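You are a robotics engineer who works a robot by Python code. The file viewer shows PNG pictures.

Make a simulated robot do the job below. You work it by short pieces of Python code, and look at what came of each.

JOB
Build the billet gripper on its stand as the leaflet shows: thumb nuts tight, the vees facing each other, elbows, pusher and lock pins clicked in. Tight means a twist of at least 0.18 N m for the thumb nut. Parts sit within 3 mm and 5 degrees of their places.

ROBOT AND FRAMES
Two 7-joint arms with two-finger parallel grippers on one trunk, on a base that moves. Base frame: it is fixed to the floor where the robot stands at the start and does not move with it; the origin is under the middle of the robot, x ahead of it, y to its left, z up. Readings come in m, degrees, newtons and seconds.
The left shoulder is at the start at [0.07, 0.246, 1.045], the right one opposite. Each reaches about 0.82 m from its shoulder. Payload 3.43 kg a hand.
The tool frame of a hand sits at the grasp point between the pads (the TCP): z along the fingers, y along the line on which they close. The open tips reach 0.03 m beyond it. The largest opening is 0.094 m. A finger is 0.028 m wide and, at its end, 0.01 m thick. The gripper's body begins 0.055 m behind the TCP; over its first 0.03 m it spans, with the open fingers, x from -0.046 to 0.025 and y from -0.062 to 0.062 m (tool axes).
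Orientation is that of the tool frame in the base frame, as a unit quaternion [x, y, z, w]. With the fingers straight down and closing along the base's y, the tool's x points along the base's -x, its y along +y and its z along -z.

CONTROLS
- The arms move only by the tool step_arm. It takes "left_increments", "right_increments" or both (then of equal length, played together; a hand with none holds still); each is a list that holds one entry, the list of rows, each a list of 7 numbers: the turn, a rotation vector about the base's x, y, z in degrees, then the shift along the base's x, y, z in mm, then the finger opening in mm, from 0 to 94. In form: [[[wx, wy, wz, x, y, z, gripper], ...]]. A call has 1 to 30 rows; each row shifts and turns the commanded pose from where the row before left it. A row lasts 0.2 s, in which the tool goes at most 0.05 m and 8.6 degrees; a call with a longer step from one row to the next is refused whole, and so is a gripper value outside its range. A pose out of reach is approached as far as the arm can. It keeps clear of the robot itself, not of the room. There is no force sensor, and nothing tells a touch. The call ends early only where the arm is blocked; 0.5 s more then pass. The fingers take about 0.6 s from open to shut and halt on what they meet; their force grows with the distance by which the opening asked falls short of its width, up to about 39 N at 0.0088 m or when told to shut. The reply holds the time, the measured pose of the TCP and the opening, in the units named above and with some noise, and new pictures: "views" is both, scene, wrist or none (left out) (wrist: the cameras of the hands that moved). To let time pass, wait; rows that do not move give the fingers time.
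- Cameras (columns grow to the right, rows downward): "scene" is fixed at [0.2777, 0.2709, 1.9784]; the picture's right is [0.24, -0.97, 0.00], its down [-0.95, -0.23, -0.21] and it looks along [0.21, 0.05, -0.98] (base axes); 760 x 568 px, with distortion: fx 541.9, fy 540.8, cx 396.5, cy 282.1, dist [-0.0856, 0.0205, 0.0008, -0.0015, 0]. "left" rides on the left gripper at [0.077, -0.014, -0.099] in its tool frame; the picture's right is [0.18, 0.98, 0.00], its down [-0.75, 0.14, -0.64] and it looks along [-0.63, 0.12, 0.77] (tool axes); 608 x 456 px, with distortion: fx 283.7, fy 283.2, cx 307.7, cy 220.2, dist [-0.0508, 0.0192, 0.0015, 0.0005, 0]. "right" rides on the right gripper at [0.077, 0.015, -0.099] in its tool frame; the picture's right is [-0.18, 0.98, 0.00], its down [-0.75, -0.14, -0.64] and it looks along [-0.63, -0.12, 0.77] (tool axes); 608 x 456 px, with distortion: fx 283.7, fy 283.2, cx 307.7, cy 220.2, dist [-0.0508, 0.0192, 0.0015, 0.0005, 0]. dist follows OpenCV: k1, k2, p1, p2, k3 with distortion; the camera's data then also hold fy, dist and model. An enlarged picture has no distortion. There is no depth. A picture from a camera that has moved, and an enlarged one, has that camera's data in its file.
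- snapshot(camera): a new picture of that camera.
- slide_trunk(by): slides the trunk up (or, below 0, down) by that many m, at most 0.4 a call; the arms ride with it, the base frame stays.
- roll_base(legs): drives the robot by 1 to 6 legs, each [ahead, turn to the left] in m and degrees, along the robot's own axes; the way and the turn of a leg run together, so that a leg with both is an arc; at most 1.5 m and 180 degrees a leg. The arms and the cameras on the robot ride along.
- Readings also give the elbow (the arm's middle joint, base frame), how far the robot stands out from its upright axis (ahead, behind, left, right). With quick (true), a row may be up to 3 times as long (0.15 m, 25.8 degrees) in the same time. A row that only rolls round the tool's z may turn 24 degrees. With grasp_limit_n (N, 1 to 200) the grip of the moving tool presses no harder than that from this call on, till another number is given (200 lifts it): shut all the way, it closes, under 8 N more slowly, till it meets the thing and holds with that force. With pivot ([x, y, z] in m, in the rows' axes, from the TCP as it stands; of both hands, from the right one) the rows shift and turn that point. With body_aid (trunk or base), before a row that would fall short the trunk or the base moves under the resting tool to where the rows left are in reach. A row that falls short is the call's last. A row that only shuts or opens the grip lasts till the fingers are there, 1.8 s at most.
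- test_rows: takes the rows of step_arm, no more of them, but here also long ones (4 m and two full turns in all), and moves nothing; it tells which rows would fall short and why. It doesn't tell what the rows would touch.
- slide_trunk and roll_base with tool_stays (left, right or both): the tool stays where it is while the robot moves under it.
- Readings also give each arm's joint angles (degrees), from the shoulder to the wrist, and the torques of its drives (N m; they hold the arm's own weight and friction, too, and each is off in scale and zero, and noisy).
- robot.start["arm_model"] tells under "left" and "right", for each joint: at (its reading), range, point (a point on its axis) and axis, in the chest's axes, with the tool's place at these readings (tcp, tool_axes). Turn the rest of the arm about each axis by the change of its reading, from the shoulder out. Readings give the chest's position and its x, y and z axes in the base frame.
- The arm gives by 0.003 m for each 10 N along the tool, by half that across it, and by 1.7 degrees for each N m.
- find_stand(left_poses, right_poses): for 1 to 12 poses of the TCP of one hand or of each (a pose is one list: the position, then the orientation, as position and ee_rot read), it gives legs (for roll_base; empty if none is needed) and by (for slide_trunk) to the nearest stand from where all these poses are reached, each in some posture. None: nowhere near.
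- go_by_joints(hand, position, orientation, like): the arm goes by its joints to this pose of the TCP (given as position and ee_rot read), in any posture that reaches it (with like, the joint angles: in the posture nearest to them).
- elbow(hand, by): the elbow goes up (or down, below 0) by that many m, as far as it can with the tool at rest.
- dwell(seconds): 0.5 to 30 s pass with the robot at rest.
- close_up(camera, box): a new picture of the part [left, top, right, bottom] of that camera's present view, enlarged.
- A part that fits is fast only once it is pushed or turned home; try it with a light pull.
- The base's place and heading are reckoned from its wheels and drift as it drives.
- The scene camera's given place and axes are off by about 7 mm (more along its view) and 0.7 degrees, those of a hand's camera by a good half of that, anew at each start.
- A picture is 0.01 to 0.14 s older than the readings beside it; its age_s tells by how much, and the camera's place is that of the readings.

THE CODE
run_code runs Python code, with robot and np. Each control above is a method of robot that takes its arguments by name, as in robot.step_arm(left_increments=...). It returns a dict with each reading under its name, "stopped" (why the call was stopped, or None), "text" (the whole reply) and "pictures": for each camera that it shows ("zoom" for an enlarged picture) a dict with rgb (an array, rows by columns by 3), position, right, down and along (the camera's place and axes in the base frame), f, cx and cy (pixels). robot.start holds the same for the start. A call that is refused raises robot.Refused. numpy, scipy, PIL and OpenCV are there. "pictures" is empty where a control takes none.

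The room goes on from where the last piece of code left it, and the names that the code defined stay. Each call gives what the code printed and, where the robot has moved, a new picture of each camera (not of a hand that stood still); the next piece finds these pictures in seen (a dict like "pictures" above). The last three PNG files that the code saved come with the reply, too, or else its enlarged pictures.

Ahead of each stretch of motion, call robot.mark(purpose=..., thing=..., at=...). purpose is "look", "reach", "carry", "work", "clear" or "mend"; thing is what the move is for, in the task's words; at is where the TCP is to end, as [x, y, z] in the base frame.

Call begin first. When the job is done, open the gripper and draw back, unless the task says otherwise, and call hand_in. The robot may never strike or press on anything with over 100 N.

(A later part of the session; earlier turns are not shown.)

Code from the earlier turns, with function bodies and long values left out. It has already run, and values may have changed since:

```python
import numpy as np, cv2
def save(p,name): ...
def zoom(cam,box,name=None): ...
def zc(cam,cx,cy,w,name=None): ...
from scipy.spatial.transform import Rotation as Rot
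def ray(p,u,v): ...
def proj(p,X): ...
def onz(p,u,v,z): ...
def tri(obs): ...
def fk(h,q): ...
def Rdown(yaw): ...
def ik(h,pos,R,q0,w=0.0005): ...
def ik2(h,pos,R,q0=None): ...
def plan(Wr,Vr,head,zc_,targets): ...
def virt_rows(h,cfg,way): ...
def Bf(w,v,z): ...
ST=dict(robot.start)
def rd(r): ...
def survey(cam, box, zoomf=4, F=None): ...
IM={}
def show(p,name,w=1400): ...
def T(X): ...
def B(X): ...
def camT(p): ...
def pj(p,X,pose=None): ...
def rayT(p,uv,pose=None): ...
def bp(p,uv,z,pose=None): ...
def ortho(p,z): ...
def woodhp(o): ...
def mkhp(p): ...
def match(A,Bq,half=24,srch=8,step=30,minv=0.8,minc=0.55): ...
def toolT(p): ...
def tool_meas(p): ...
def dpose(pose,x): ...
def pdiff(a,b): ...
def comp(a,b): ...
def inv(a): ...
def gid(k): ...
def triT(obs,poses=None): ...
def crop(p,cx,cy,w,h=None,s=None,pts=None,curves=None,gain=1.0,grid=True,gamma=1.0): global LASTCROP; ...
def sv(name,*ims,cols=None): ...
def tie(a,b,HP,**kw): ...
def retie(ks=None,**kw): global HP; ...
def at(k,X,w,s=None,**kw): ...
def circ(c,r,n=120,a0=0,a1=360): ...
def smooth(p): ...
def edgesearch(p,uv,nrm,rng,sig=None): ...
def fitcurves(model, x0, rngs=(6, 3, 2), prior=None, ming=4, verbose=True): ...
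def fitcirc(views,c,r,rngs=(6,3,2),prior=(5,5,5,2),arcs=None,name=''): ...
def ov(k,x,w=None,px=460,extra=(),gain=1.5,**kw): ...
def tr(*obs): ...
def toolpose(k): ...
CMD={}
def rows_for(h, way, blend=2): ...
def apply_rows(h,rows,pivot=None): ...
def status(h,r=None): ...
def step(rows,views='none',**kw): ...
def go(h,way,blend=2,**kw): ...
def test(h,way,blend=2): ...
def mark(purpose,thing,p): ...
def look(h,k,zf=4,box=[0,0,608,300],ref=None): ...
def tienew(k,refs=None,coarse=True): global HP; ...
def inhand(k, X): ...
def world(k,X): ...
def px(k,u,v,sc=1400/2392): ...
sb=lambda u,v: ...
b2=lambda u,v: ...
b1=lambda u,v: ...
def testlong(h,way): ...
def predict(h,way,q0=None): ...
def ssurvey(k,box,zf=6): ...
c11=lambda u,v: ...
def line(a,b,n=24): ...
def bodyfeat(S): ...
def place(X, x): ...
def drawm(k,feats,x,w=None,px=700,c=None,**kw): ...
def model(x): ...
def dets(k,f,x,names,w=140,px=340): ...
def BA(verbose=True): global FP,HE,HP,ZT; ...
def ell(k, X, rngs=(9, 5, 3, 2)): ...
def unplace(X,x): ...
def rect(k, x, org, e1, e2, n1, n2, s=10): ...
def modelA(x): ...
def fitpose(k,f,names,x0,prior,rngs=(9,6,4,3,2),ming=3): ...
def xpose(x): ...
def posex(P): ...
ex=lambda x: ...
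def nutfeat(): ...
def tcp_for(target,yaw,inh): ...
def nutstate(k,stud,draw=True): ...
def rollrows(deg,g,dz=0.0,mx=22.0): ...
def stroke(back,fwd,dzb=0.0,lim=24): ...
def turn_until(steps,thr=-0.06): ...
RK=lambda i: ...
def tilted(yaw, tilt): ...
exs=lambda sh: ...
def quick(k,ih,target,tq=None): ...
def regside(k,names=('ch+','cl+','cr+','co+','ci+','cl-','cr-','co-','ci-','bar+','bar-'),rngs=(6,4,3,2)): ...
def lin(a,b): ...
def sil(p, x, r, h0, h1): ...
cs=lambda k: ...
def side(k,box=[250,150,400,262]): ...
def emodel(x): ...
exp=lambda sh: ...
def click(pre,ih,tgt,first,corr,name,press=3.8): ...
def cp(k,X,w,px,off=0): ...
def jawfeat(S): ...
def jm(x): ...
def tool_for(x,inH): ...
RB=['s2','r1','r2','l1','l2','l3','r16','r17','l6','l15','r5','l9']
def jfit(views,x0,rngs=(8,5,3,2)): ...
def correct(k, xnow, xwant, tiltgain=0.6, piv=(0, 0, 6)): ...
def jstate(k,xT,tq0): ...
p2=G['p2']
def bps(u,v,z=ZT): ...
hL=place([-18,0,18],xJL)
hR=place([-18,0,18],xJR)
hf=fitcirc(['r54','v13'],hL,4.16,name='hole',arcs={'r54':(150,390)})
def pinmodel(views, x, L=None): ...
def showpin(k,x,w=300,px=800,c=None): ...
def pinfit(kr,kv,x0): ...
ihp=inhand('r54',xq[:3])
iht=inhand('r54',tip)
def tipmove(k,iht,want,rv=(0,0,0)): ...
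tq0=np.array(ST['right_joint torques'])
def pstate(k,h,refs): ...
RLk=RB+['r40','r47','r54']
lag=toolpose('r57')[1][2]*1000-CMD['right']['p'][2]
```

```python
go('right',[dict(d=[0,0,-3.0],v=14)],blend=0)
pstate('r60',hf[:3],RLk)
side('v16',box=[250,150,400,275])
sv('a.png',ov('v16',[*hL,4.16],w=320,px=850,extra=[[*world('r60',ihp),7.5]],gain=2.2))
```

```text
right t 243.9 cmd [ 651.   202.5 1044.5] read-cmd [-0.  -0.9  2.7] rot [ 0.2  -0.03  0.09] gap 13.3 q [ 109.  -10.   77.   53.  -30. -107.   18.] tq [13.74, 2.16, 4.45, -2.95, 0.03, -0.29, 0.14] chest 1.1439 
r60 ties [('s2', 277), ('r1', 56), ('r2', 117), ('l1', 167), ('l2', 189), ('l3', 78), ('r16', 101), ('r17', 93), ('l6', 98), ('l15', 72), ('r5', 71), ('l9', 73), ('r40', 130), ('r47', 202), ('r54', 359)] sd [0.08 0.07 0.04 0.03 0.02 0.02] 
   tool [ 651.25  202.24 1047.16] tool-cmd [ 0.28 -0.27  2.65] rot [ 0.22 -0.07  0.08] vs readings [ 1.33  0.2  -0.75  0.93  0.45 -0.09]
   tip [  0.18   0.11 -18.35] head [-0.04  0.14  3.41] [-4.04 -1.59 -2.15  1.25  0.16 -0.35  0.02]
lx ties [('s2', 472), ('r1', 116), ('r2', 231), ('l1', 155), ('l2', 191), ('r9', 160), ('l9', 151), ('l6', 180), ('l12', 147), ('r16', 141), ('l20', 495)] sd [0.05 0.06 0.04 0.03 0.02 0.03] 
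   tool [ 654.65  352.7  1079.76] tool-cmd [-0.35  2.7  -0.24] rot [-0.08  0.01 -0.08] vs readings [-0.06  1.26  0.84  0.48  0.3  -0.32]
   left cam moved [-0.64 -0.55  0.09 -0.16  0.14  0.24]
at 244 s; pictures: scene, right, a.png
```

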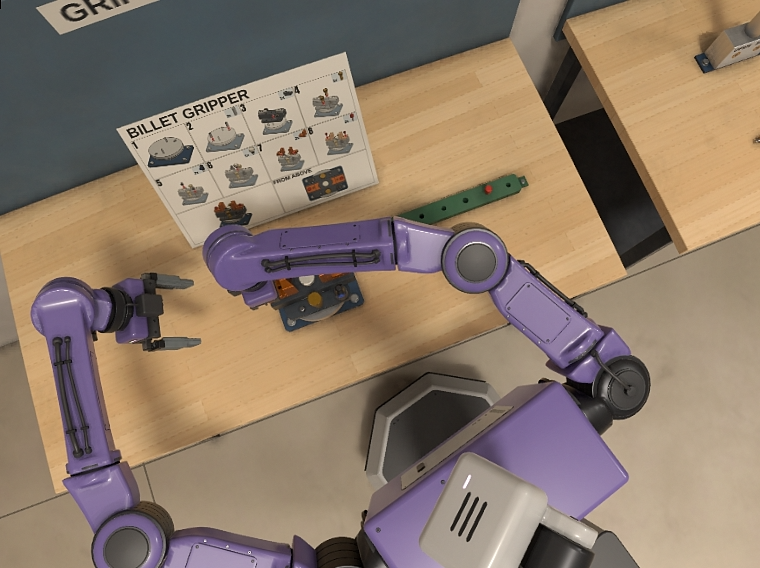

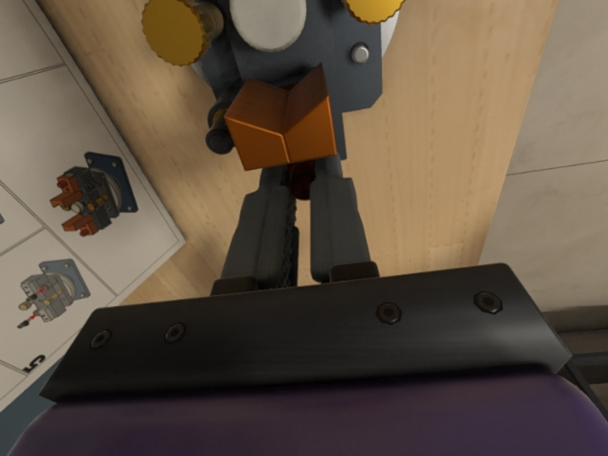

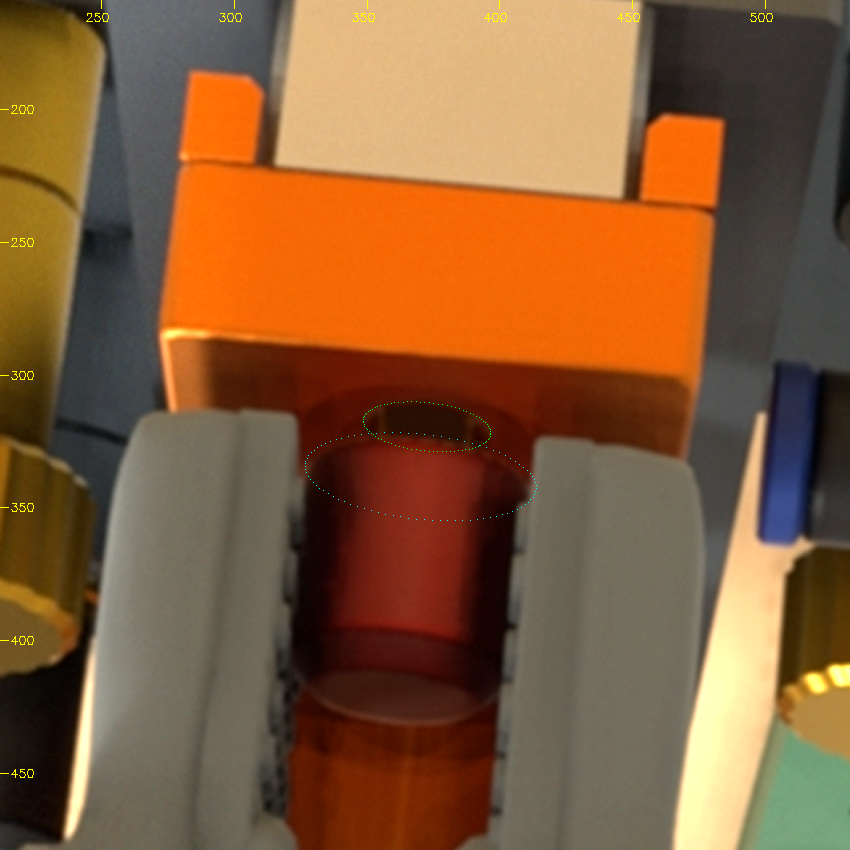

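```python
go('right',[dict(d=[0,0,-5.8],v=14)],blend=0)
pstate('r61',hf[:3],RLk)
side('v17',box=[250,150,400,275])
def headfit(kv,x0):
    cam=IM[kv]['pose'][1]*1000; az=np.degrees(np.arctan2(cam[1]-x0[1],cam[0]-x0[0]))
    return fitcurves(lambda x:[(IM[kv],None,circ([x[0],x0[1],x[1]+13.1],7.5,30,az-40,az+40)*1e-3),(IM[kv],None,circ([x[0],x0[1],x[1]+15],5.5,30,az-60,az+60)*1e-3),(IM[kv],None,circ([x[0],x0[1],x[1]+15],5.5,30,az+120,az+240)*1e-3)],[x0[0],x0[2]],rngs=(5,3,2),prior=[0.3,2],ming=1)
for kv,kr in [('v13','r54'),('v14','r55'),('v15','r59'),('v16','r60'),('v17','r61')]:
    w=world(kr,ihp); x=headfit(kv,w); print(kv,(w[2]-hf[2]).round(2),(x[1]-hf[2]).round(2))
sv('a.png',ov('v17',[*hL,4.16],w=320,px=850,extra=[[*world('r61',ihp),7.5],[*(world('r61',ihp)+[0,0,15]),5.5]],gain=2.2))
```

```text
right t 244.7 cmd [ 651.   202.5 1038.7] read-cmd [1.1 1.4 5.8] rot [ 0.26 -0.13  0.09] gap 13.3 q [ 109.   -9.   76.   53.  -30. -107.   18.] tq [12.03, 1.37, 3.22, -2.64, 0.03, -0.33, 0.11] chest 1.144 
r61 ties [('s2', 272), ('r1', 54), ('r2', 114), ('l1', 165), ('l2', 175), ('l3', 81), ('r16', 100), ('r17', 95), ('l6', 94), ('l15', 71), ('r5', 69), ('l9', 67), ('r40', 133), ('r47', 205), ('r54', 355)] sd [0.08 0.07 0.05 0.03 0.03 0.02] 
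   tool [ 651.21  202.26 1043.83] tool-cmd [ 0.24 -0.26  5.12] rot [ 0.21 -0.14  0.11] vs readings [-0.09 -0.66 -0.74 -0.04 -1.36  0.12]
   tip [  0.21   0.12 -21.68] head [-0.04  0.15  0.07] [-5.75 -2.38 -3.38  1.56  0.16 -0.39 -0.01]
lx ties [('s2', 360), ('r1', 77), ('r2', 175), ('l1', 141), ('l2', 161), ('r9', 146), ('l9', 115), ('l6', 170), ('l12', 124), ('r16', 135), ('l20', 420)] sd [0.08 0.07 0.05 0.03 0.02 0.03] 
   tool [ 654.53  352.6  1080.05] tool-cmd [-0.47  2.6   0.05] rot [-0.08 -0.01 -0.09] vs readings [-0.14  1.45  1.47  0.18 -0.41 -0.68]
   left cam moved [-0.56 -0.85 -0.17 -0.27  0.04  0.54]
   fit [ 651.69 1039.44] n 91 med 0.78 inl 0.47
v13 28.07 27.99
   fit [ 649.59 1033.94] n 92 med 0.25 inl 0.83
v14 22.35 22.49
   fit [ 651.09 1018.09] n 92 med 0.5 inl 0.71
v15 6.52 6.64
   fit [ 651.13 1014.97] n 92 med 0.43 inl 0.78
v16 3.41 3.51
   fit [ 651.17 1011.64] n 92 med 0.4 inl 0.77
v17 0.07 0.19
at 245 s; pictures: scene, right, a.png
```

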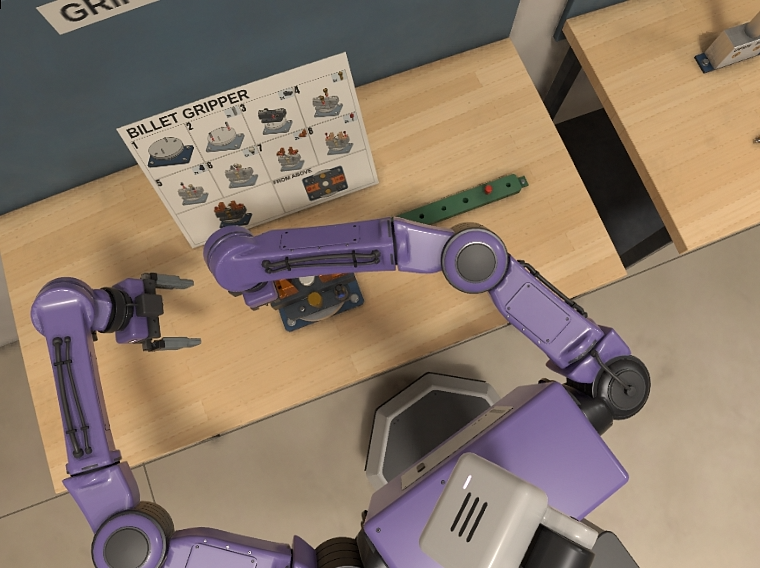

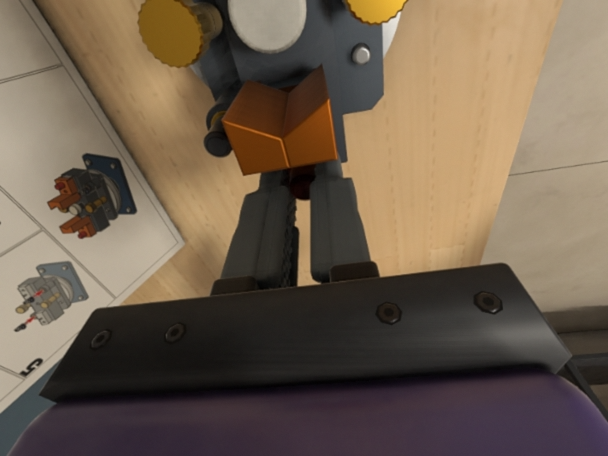

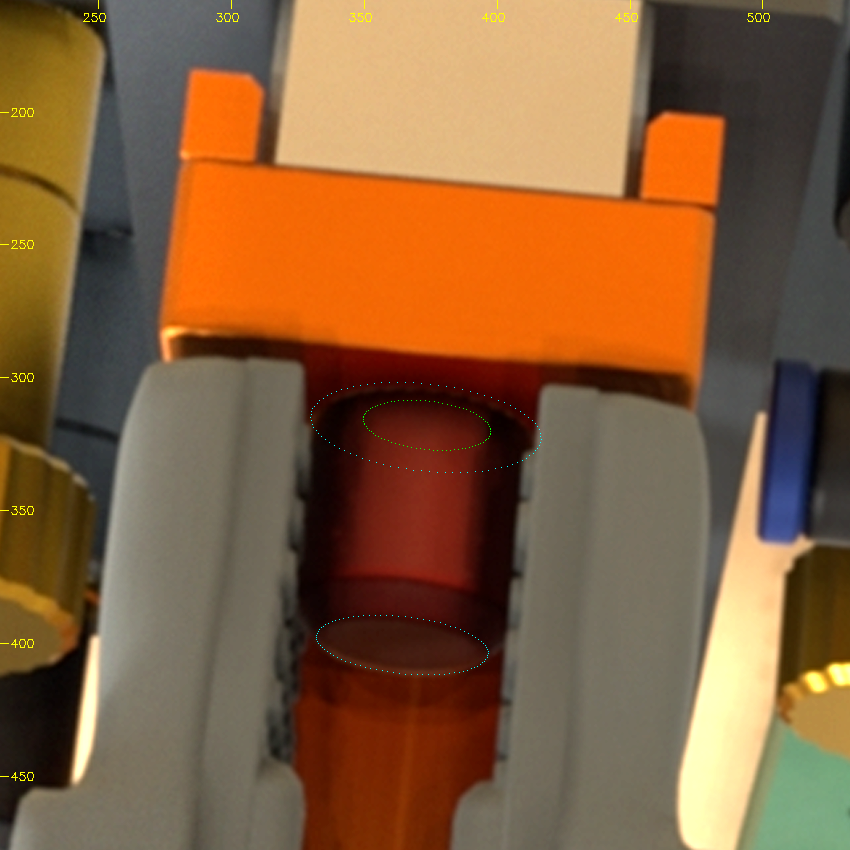

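```python
go('right',[dict(d=[0,0,5.1+3.3],v=18)],blend=0)
pstate('r62',hf[:3],RLk)
side('v18',box=[250,150,400,275])
w=world('r62',ihp); x=headfit('v18',w); print((w[2]-hf[2]).round(2),(x[1]-hf[2]).round(2))
sv('a.png',ov('v18',[*hL,4.16],w=320,px=850,extra=[[*world('r62',ihp),7.5],[*(world('r62',ihp)+[0,0,15]),5.5]],gain=2.2))
```

```text
right t 245.5 cmd [ 651.   202.5 1047.1] read-cmd [ 1.4  1.6 -2.6] rot [-0.    0.12  0.1 ] gap 13.3 q [ 109.  -10.   76.   53.  -30. -107.   18.] tq [22.4, 4.63, 8.65, -5.36, -0.18, -0.11, 0.21] chest 1.1462 
r62 ties [('s2', 268), ('r1', 53), ('r2', 111), ('l1', 159), ('l2', 171), ('l3', 74), ('r16', 103), ('r17', 101), ('l6', 98), ('l15', 70), ('r5', 72), ('l9', 64), ('r40', 131), ('r47', 206), ('r54', 342)] sd [0.08 0.08 0.05 0.03 0.03 0.02] 
   tool [ 651.47  202.46 1043.83] tool-cmd [ 0.5  -0.05 -3.28] rot [-0.04  0.11  0.17] vs readings [-0.5   0.15  0.1  -0.35 -1.35 -0.78]
   tip [  0.23   0.09 -21.68] head [0.08 0.22 0.08] [ 4.62  0.88  2.05 -1.16 -0.05 -0.17  0.09]
lx ties [('s2', 507), ('r1', 153), ('r2', 271), ('l1', 162), ('l2', 205), ('r9', 169), ('l9', 161), ('l6', 179), ('l12', 148), ('r16', 140), ('l20', 556)] sd [0.04 0.05 0.03 0.02 0.02 0.02] 
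   tool [ 655.89  353.16 1079.23] tool-cmd [ 0.89  3.16 -0.77] rot [-0.11  0.08 -0.09] vs readings [-0.31 -0.33  1.02 -0.91  1.19  0.15]
   left cam moved [-1.15  0.79 -0.12  1.15  0.63 -0.36]
   fit [ 651.26 1011.63] n 92 med 0.51 inl 0.76
0.08 0.17
at 246 s; pictures: scene, a.png
```

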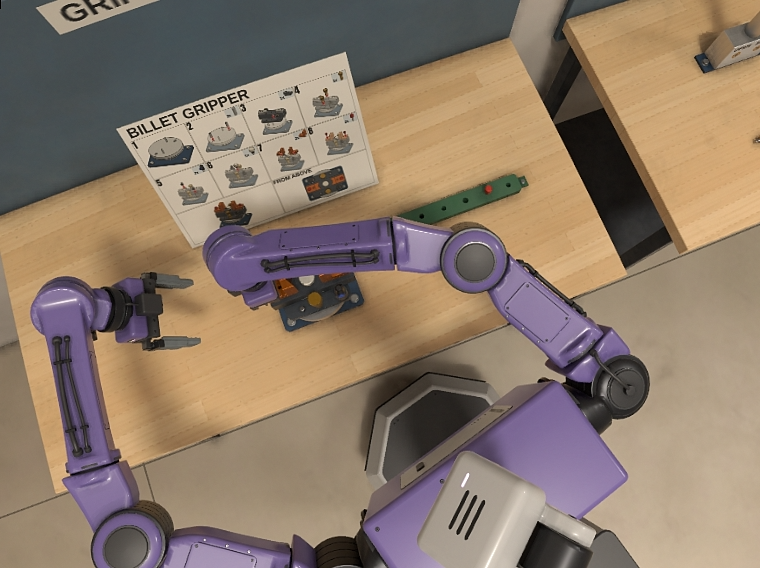

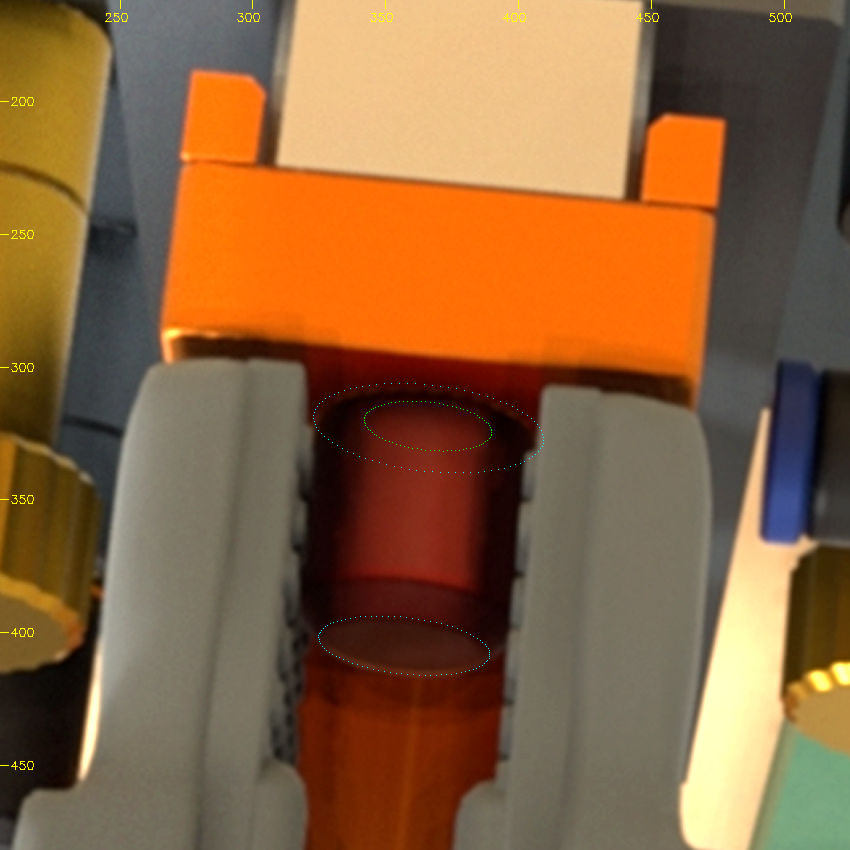

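```python
mark('clear','first lock pin',CMD['right']['p']+[0,0,50])
step({'right':[[0,0,0,0,0,0,28]]})
mark('reach','second lock pin',[p2[0],p2[1],939.8])
way=[dict(d=[0,0,50],v=140),dict(p=[675,20,1097],g=32,v=230),dict(p=[p2[0],p2[1]+1,980],yaw=89.5,v=230),dict(p=[p2[0],p2[1]+1,939.8],v=90)]
go('right',way)
look('right','r63'); tienew('r63',refs=['s2','r1','r2','r3','r7','r19','r26','r33','r38','s3_rack','r52'])
xp=fitcirc(['r63'],p2[:3],p2[3],prior=(2,2,0.2,0.3))
sv('a.png',ov('r63',xp,w=420,px=800))
print(inhand('r63',p2[:3]).round(2),inhand('r63',xp[:3]).round(2))
```

```text
right t 246.3 cmd [ 651.   202.5 1047.1] read-cmd [0.4 0.4 0.5] rot [0.04 0.28 0.1 ] gap 28.2 q [ 110.  -10.   76.   52.  -29. -108.   18.] tq [17.97, 2.66, 6.79, -4.76, -0.06, -0.07, 0.16] chest 1.1463 
right t 250.3 cmd [ 715.8 -277.5  939.8] read-cmd [ 0.  -0.2  0.3] rot [-0.15  0.05  0.25] gap 31.4 q [ 107.   74.   69.  106.  -55. -102.  -14.] tq [12.14, -2.33, 9.48, -2.06, -0.19, 0.05, 0.11] chest 1.1423 
r63 ties [('s2', 157), ('r1', 152), ('r2', 188), ('r3', 62), ('r7', 25), ('r19', 63), ('r26', 18), ('r33', 39), ('r38', 59), ('s3_rack', 16)] sd [0.16 0.07 0.09 0.02 0.03 0.02] 
   tool [ 715.07 -277.99  940.04] tool-cmd [-0.74 -0.52  0.24] rot [-0.1   0.09  0.16] vs readings [ 1.09 -0.05 -1.12 -0.51 -0.06  0.53]
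   fit [ 715.75 -278.65  919.4     7.36] n 64 med 0.35 inl 0.8
[ 0.43 -0.77 20.64] [ 0.62 -0.72 20.65]
at 250 s; pictures: scene, right, a.png
```

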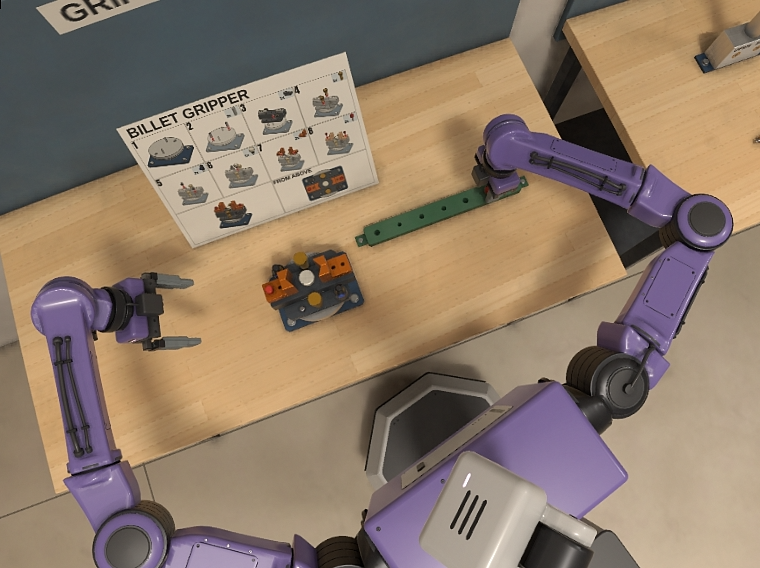

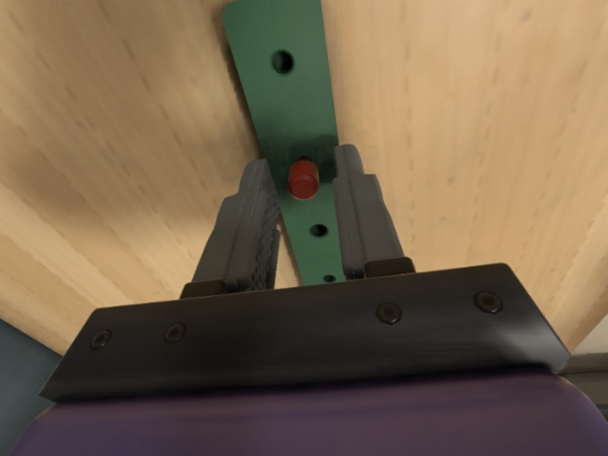

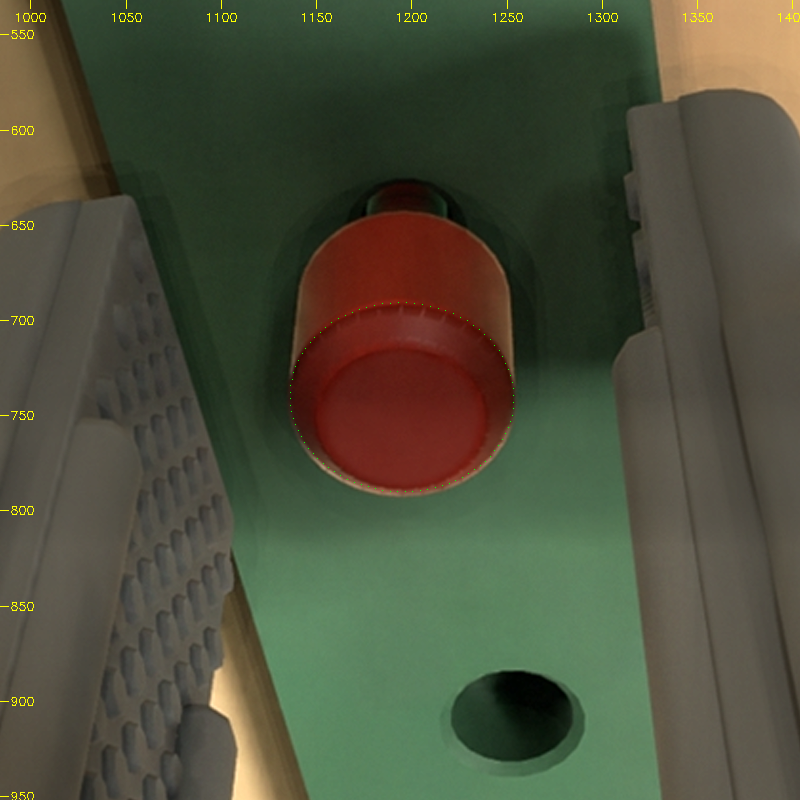

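```python
go('right',[dict(d=[0.45,0,-0.8],g=20,t=0.2)],blend=0)
step({'right':[[0,0,0,0,0,0,0]]})
look('right','r64'); tienew('r64',refs=['s2','r1','r2','r3','r7','r19','r26','r33','r38','s3_rack','r63'])
ih2=inhand('r64',[xp[0],xp[1],xp[2]-13.1]); print(ih2.round(2))
sv('a.png',showpin('r64',np.r_[world('r64',[ih2[0],-0.15,ih2[2]]),0,0,21.8],200))
```

```text
right t 251.1 cmd [ 716.3 -277.5  939. ] read-cmd [ 0.4 -0.2  0.6] rot [-0.15  0.05  0.25] gap 20.2 q [ 106.   74.   69.  105.  -55. -102.  -14.] tq [12.42, -2.66, 9.63, -1.7, -0.16, 0.0, 0.13] chest 1.1423 
right t 251.7 cmd [ 716.3 -277.5  939. ] read-cmd [ 0.4 -0.3  0.5] rot [-0.15  0.05  0.25] gap 13.5 q [ 106.   74.   69.  105.  -55. -102.  -14.] tq [12.47, -3.28, 9.51, -1.91, -0.1, -0.02, 0.16] chest 1.1423 
r64 ties [('s2', 161), ('r1', 169), ('r2', 197), ('r3', 74), ('r7', 28), ('r19', 73), ('r26', 28), ('r33', 53), ('r38', 69), ('s3_rack', 20), ('r63', 251)] sd [0.14 0.06 0.08 0.02 0.03 0.02] 
   tool [ 716.63 -277.97  939.48] tool-cmd [ 0.38 -0.51  0.48] rot [-0.11  0.12  0.15] vs readings [ 0.14  0.78 -0.85 -0.25 -0.24 -0.3 ]
[ 0.63  0.8  33.18]
at 252 s; pictures: scene, right, a.png
```

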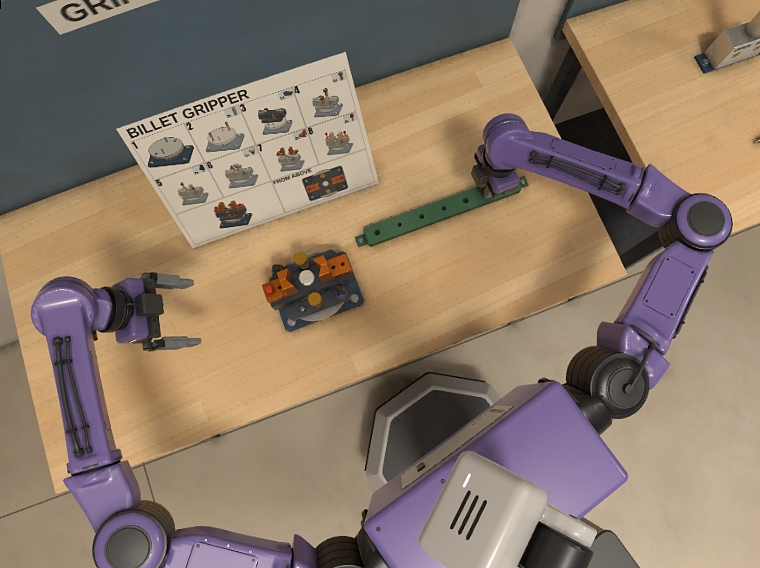

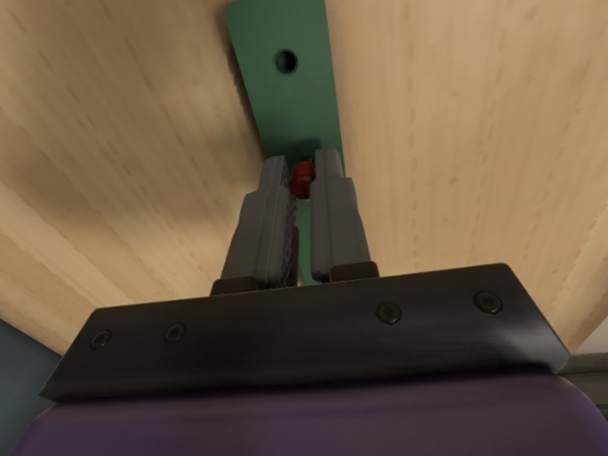

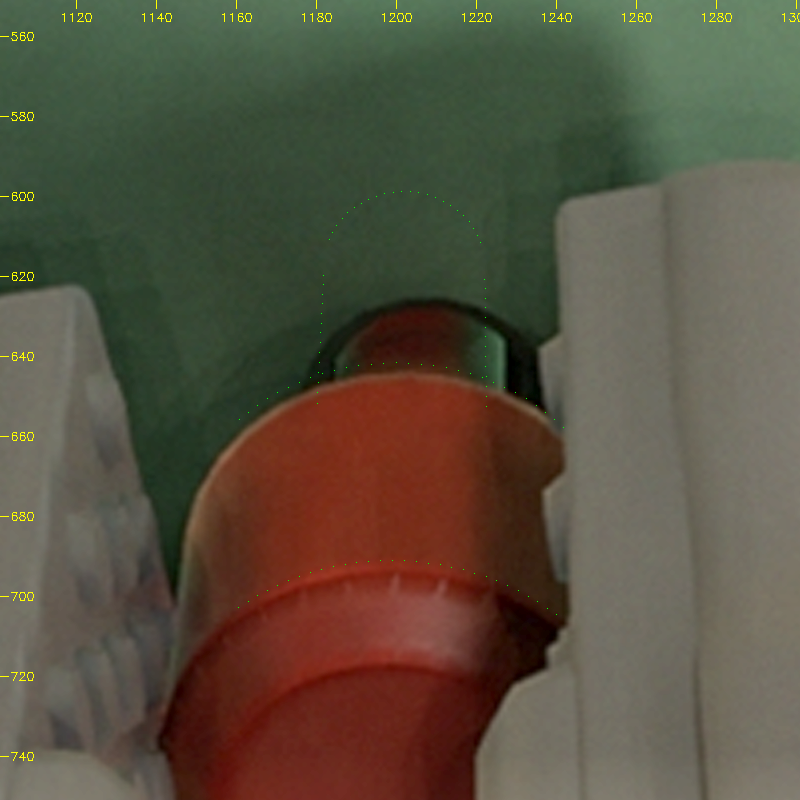

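```python
ihp=np.array([0.3,-0.15,33.1])
tp=tcp_for(hR+[0,0,21.8+3.8],89.5,ihp); print(tp)
mark('carry','second lock pin',tp)
way=[dict(d=[-0.5,0,22],v=60),dict(p=[690,-110,1060],v=230),dict(p=[658,20,1082],v=210),dict(p=tp+[0,0,7],v=110),dict(p=tp,v=50)]
go('right',way)
RRk=RB+['r40','r43','r47']
look('right','r65'); tienew('r65',refs=RRk)
hf2=fitcirc(['r65'],hR+[0,0,0.1],4.25,name='hole',arcs={'r65':(150,390)},prior=(1,1,0.02,0.05)); print((hf2[:3]-hR).round(2))
hb=world('r65',ihp); print((hb-hR).round(2))
xq=fitcurves(lambda x:pinmodel(['r65'],x,21.8),[*hb,0,0],rngs=(8,6,4,3,2),prior=[1,1,0.05,1.5,1.5],ming=2); xq=np.r_[xq,21.8]
tip=place([0,0,-21.8],np.r_[xq[:3],0,xq[3],xq[4]]); print('tip-hole',(tip-hf2[:3]).round(2),'tip-hR',(tip-hR).round(2))
sv('a.png',showpin('r65',xq,200),ov('r65',hf2,w=200,px=800))
```

```text
[ 649.8271   62.5347 1070.0184]
right t 255.4 cmd [ 649.8   62.5 1070. ] read-cmd [-1.9  0.4  0.5] rot [-0.05  0.1  -0.01] gap 13.5 q [ 115.   20.   78.   88.  -32. -107.   24.] tq [16.75, 0.78, 8.77, -4.52, -0.19, 0.06, 0.12] chest 1.143 
r65 ties [('s2', 309), ('r1', 64), ('r2', 137), ('l1', 69), ('l2', 87), ('l3', 16), ('r16', 157), ('r17', 163), ('l6', 87), ('l15', 87), ('r5', 49), ('l9', 35), ('r40', 246), ('r43', 244), ('r47', 173)] sd [0.11 0.12 0.05 0.05 0.04 0.02] 
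   tool [ 648.22   63.49 1069.85] tool-cmd [-1.6   0.95 -0.17] rot [0.05 0.01 0.06] vs readings [ 0.62  0.28  0.94  0.3  -0.16  0.34]
hole   fit [ 649.99   62.07 1011.42    4.24] n 60 med 0.06 inl 1.0
[ 0.02 -0.17  0.1 ]
[-1.61  0.98 25.43]
   fit [ 648.12   63.16 1036.75   -0.06    0.89] n 116 med 0.16 inl 0.96
tip-hole [-2.21  1.07  3.54] tip-hR [-2.19  0.91  3.64]
at 255 s; pictures: scene, right, a.png
```

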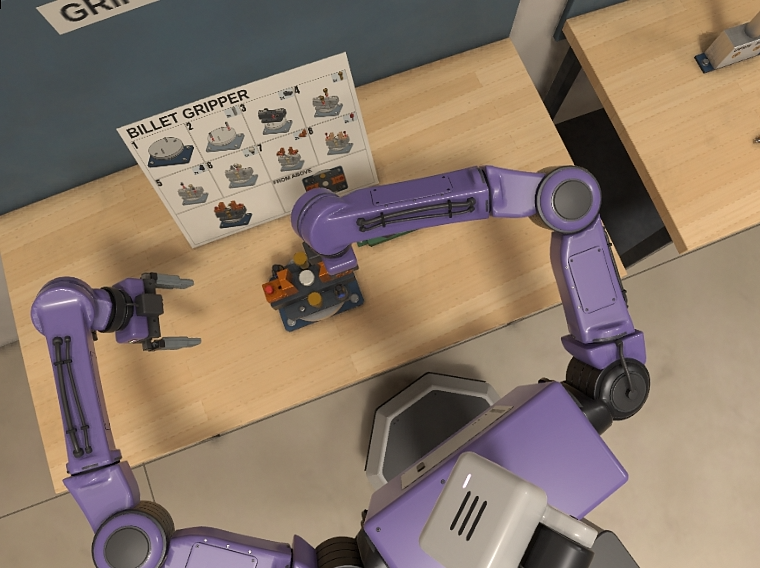

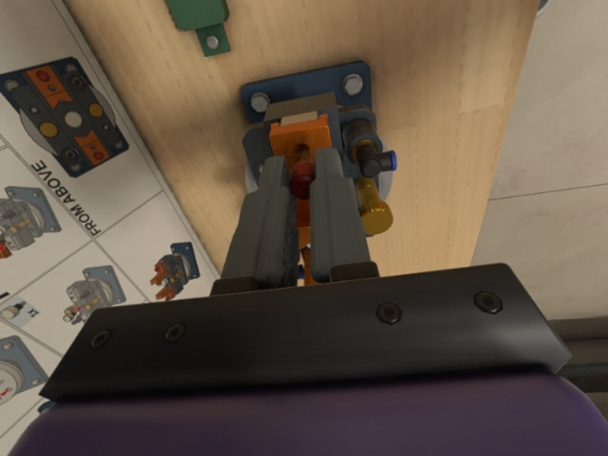

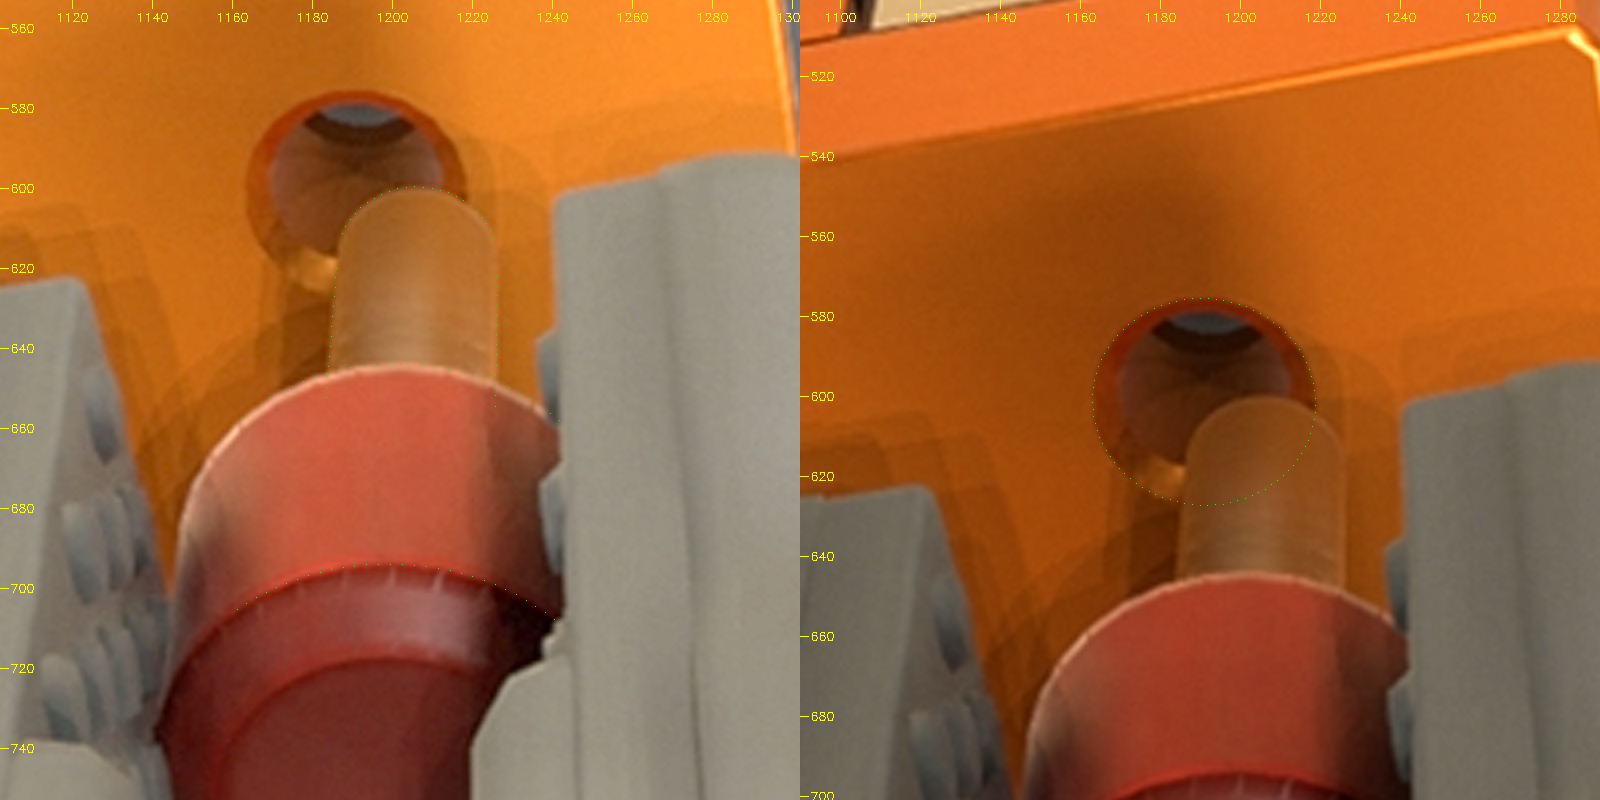

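```python
ihp=inhand('r65',xq[:3]); iht=inhand('r65',tip); print(ihp.round(2),iht.round(2))
R=Rot.from_rotvec([0,-0.6,0],degrees=True).as_matrix()@CMD['right']['R']
go('right',[dict(d=[0.45,-0.45,-2.3],R=R,v=10)],blend=1)
tq0=np.array(ST['right_joint torques']); RRk2=RRk+['r65']
pstate('r66',hf2[:3],RRk2)
sv('a.png',showpin('r66',np.r_[world('r66',ihp),0,0.3,21.8],200))
```

```text
[ 0.36  0.1  33.1 ] [ 0.4   0.43 54.9 ]
right t 256.2 cmd [ 650.3   62.1 1067.7] read-cmd [-0.9 -0.8  1. ] rot [-0.1   0.29 -0.01] gap 13.5 q [ 115.   20.   78.   88.  -33. -107.   24.] tq [17.66, 1.0, 8.76, -4.01, -0.17, 0.03, 0.2] chest 1.143 
r66 ties [('s2', 309), ('r1', 67), ('r2', 140), ('l1', 72), ('l2', 93), ('l3', 16), ('r16', 159), ('r17', 168), ('l6', 89), ('l15', 88), ('r5', 48), ('l9', 32), ('r40', 248), ('r43', 242), ('r47', 163), ('r65', 326)] sd [0.11 0.11 0.05 0.04 0.03 0.02] 
   tool [ 649.46   62.27 1068.43] tool-cmd [-0.82  0.19  0.71] rot [-0.12  0.31  0.08] vs readings [-0.1   1.05  0.26  0.35  0.57  0.37]
   tip [-0.69 -0.31  2.12] head [-0.47 -0.22 23.92] [0. 0. 0. 0. 0. 0. 0.]
at 256 s; pictures: scene, a.png
```

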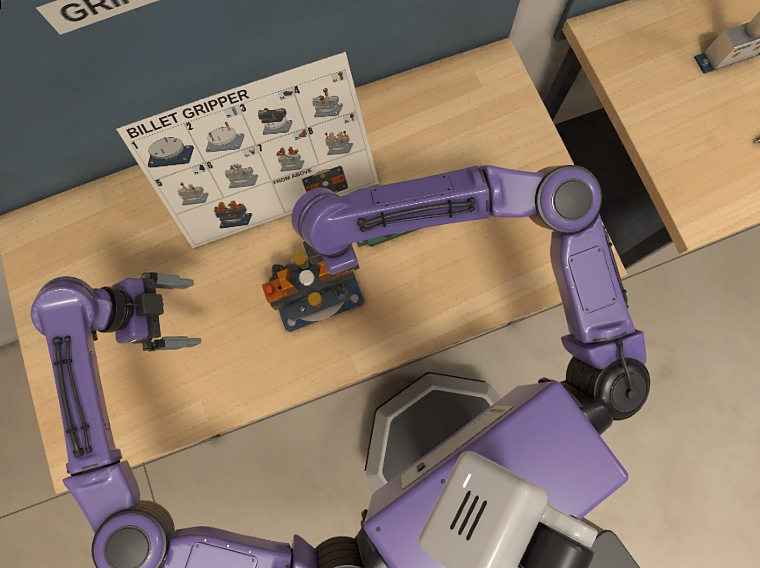

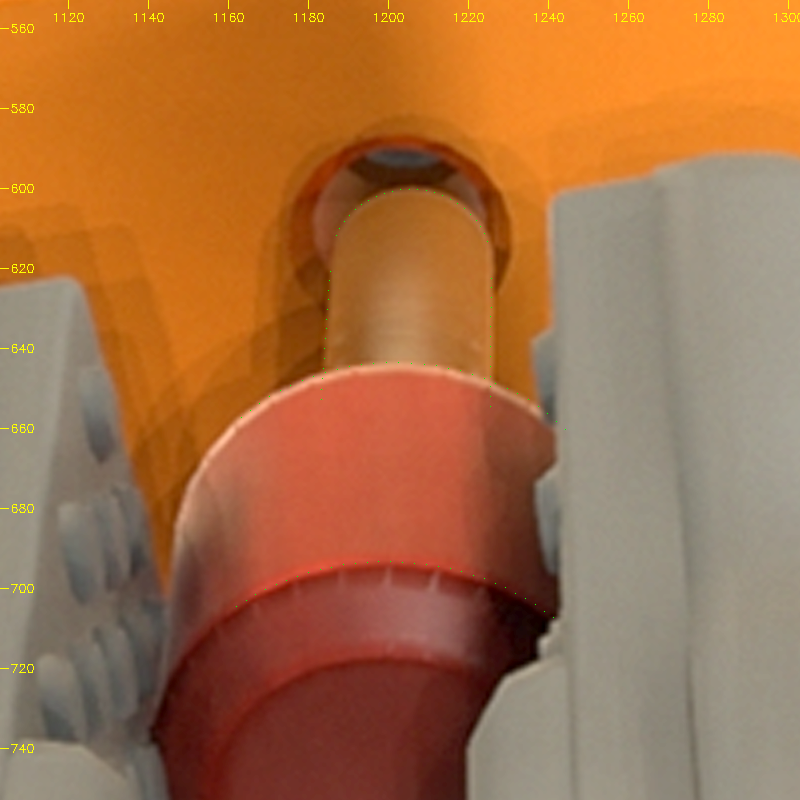

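```python
mark('work','second lock pin',CMD['right']['p']-[0,0,23.5])
go('right',[dict(d=[0.25,0.3,-1.5],t=0.2),dict(d=[0,0,-4.5],v=22)],blend=0)
pstate('r67',hf2[:3],RRk2)
lag=toolpose('r67')[1][2]*1000-CMD['right']['p'][2]; print(lag)
if lag<1.6 and world('r67',iht)[2]-hf2[2]<-2.6:
    e=(hf2[:3]-world('r67',iht))*0.5
    dz=world('r67',iht)[2]-(hf2[2]-18)-lag
    go('right',[dict(d=[e[0],e[1],-dz],v=24)],blend=0)
    pstate('r68',hf2[:3],RRk2)
k=[k for k in ('r68','r67') if k in IM][0]
sv('a.png',showpin(k,np.r_[world(k,ihp),0,0.3,21.8],200))
```

```text
right t 257.0 cmd [ 650.5   62.4 1061.7] read-cmd [-1.9 -0.6  2. ] rot [-0.04 -0.07 -0.01] gap 13.5 q [ 115.   21.   78.   89.  -34. -106.   24.] tq [14.57, 1.17, 7.12, -3.19, 0.0, -0.04, 0.11] chest 1.1431 
r67 ties [('s2', 308), ('r1', 68), ('r2', 139), ('l1', 74), ('l2', 90), ('l3', 19), ('r16', 150), ('r17', 162), ('l6', 86), ('l15', 85), ('r5', 46), ('l9', 31), ('r40', 240), ('r43', 239), ('r47', 161), ('r65', 314)] sd [0.11 0.11 0.05 0.04 0.03 0.02] 
   tool [ 649.52   62.09 1064.57] tool-cmd [-1.01 -0.29  2.85] rot [-0.07  0.03  0.1 ] vs readings [-0.98  0.92  0.85  1.19 -0.02  0.43]
   tip [-0.36 -0.43 -1.75] head [-0.25 -0.37 20.05] [-3.09  0.17 -1.64  0.82  0.17 -0.07 -0.09]
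2.8479693469701033
at 257 s; pictures: scene, right, a.png
```

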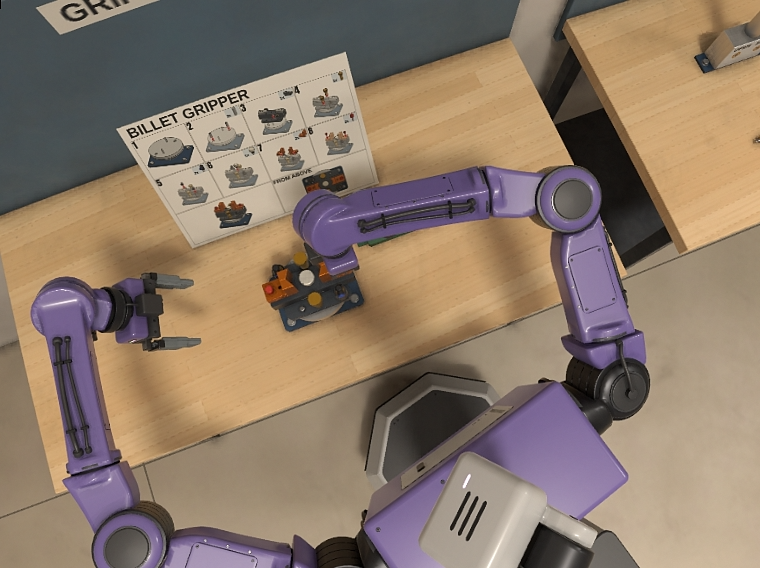

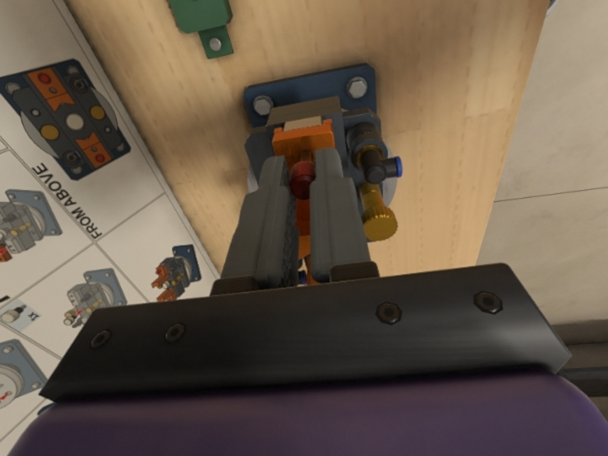

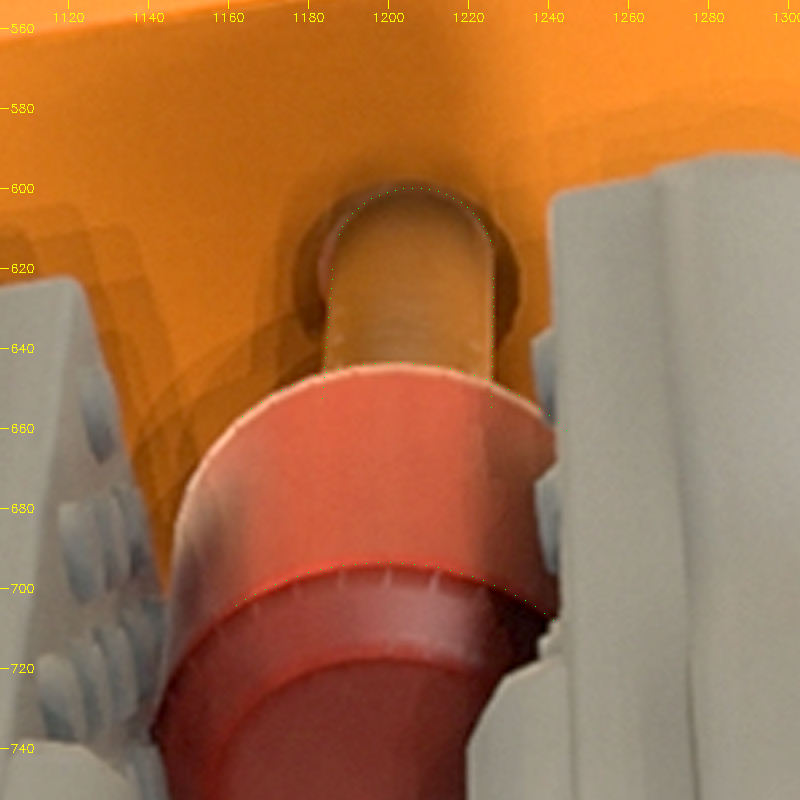

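```python
go('right',[dict(d=[0.55,0.55,0.3],t=0.2)],blend=0)
pstate('r68',hf2[:3],RRk2)
lag=toolpose('r68')[1][2]*1000-CMD['right']['p'][2]; print(lag)
k='r68'
if lag<1.4 and world('r68',iht)[2]-hf2[2]<-2.6:
    e=(hf2[:3]-world('r68',iht))*0.5
    dz=world('r68',iht)[2]-(hf2[2]-16.5)-lag
    go('right',[dict(d=[e[0],e[1],-dz],v=24)],blend=0)
    pstate('r69',hf2[:3],RRk2); k='r69'
sv('a.png',showpin(k,np.r_[world(k,ihp),0,0.3,21.8],200))
```

```text
right t 257.6 cmd [ 651.1   62.9 1062. ] read-cmd [-1.5 -0.4  0.6] rot [-0.14 -0.12 -0.01] gap 13.5 q [ 115.   21.   78.   89.  -34. -106.   23.] tq [16.77, 0.91, 9.1, -4.26, -0.07, -0.03, 0.14] chest 1.1428 
r68 ties [('s2', 307), ('r1', 68), ('r2', 138), ('l1', 69), ('l2', 91), ('l3', 16), ('r16', 159), ('r17', 163), ('l6', 85), ('l15', 88), ('r5', 46), ('l9', 32), ('r40', 243), ('r43', 234), ('r47', 158), ('r65', 318)] sd [0.11 0.11 0.05 0.04 0.03 0.02] 
   tool [ 649.72   62.27 1061.92] tool-cmd [-1.36 -0.66 -0.1 ] rot [-0.06 -0.05  0.12] vs readings [ 0.57  0.74  0.87  0.36  0.02 -0.29]
   tip [-0.08 -0.25 -4.4 ] head [ 0.   -0.19 17.4 ] [-0.89 -0.09  0.34 -0.25  0.1  -0.06 -0.06]
-0.10267830771795161
right t 258.7 cmd [ 651.1   63.1 1049.8] read-cmd [-2.6 -1.1  2.8] rot [ 0.01 -0.17  0.1 ] gap 13.5 q [ 114.   21.   77.   90.  -36. -104.   23.] tq [14.91, 1.07, 7.65, -3.33, -0.13, 0.17, 0.14] chest 1.143 
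r69 ties [('s2', 301), ('r1', 61), ('r2', 128), ('l1', 67), ('l2', 87), ('l3', 17), ('r16', 151), ('r17', 159), ('l6', 83), ('l15', 82), ('r5', 46), ('l9', 29), ('r40', 223), ('r43', 223), ('r47', 146), ('r65', 310)] sd [0.11 0.1  0.05 0.04 0.03 0.02] 
   tool [ 649.6    62.62 1052.39] tool-cmd [-1.52 -0.44  2.57] rot [-0.03 -0.16  0.14] vs readings [ 0.19  0.45  0.27  1.23  0.15 -0.26]
   tip [ -0.11   0.13 -13.93] head [-0.06  0.19  7.87] [-2.75  0.07 -1.11  0.68  0.04  0.14 -0.06]
at 259 s; pictures: scene, right, a.png
```

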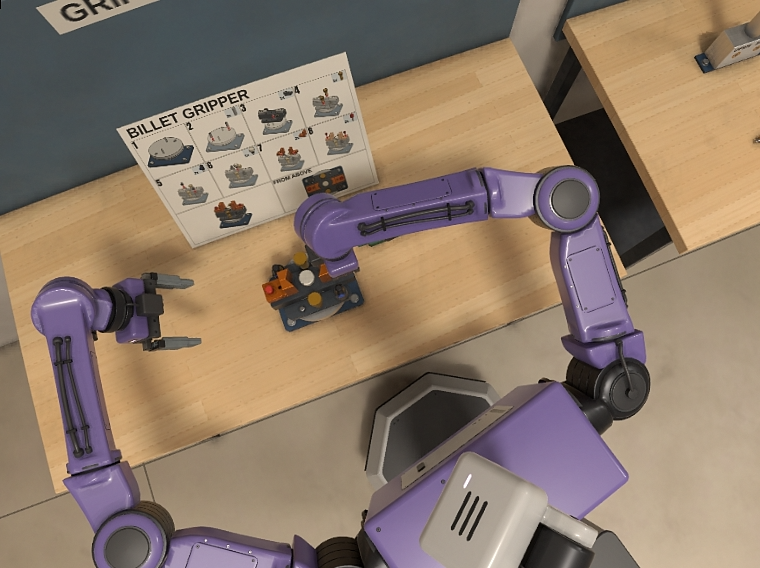

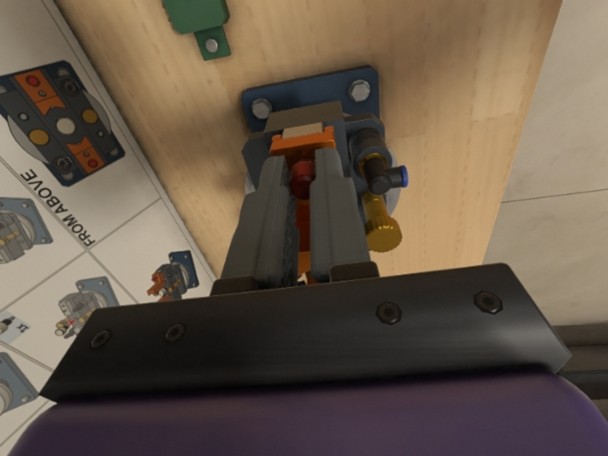

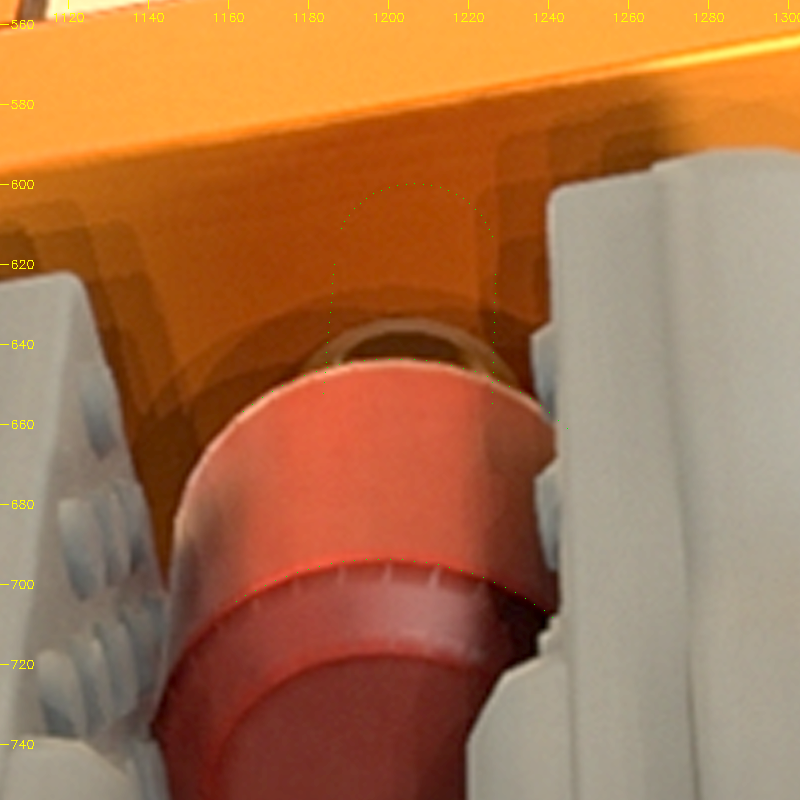

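```python
go('right',[dict(d=[0,0,-3.5],v=16)],blend=0)
pstate('r70',hf2[:3],RRk2); k='r70'
lag=toolpose(k)[1][2]*1000-CMD['right']['p'][2]; rest=world(k,ihp)[2]-hf2[2]; print(lag,rest)
if lag<4.2:
    go('right',[dict(d=[0,0,-(rest-lag+5.2)],v=16)],blend=0)
    pstate('r71',hf2[:3],RRk2); k='r71'
sv('a.png',showpin(k,np.r_[world(k,ihp),0,0.3,21.8],260))
```

```text
right t 259.4 cmd [ 651.1   63.1 1046.3] read-cmd [-1.5 -1.   5.1] rot [ 0.01 -0.17  0.1 ] gap 13.5 q [ 114.   21.   77.   90.  -36. -104.   23.] tq [13.38, 0.91, 6.11, -3.55, -0.3, 0.14, 0.11] chest 1.1437 
r70 ties [('s2', 293), ('r1', 64), ('r2', 127), ('l1', 66), ('l2', 86), ('l3', 15), ('r16', 148), ('r17', 158), ('l6', 88), ('l15', 80), ('r5', 46), ('l9', 30), ('r40', 223), ('r43', 226), ('r47', 148), ('r65', 298)] sd [0.11 0.11 0.05 0.04 0.03 0.02] 
   tool [ 649.62   62.55 1051.08] tool-cmd [-1.5  -0.51  4.76] rot [ 0.05 -0.18  0.17] vs readings [-0.27  0.38  1.09  0.26  0.22  0.18]
   tip [ -0.06   0.14 -15.24] head [-0.03  0.16  6.56] [-4.28 -0.09 -2.65  0.46 -0.13  0.11 -0.09]
4.76203761342822 6.561791172425387
at 259 s; pictures: scene, a.png
```

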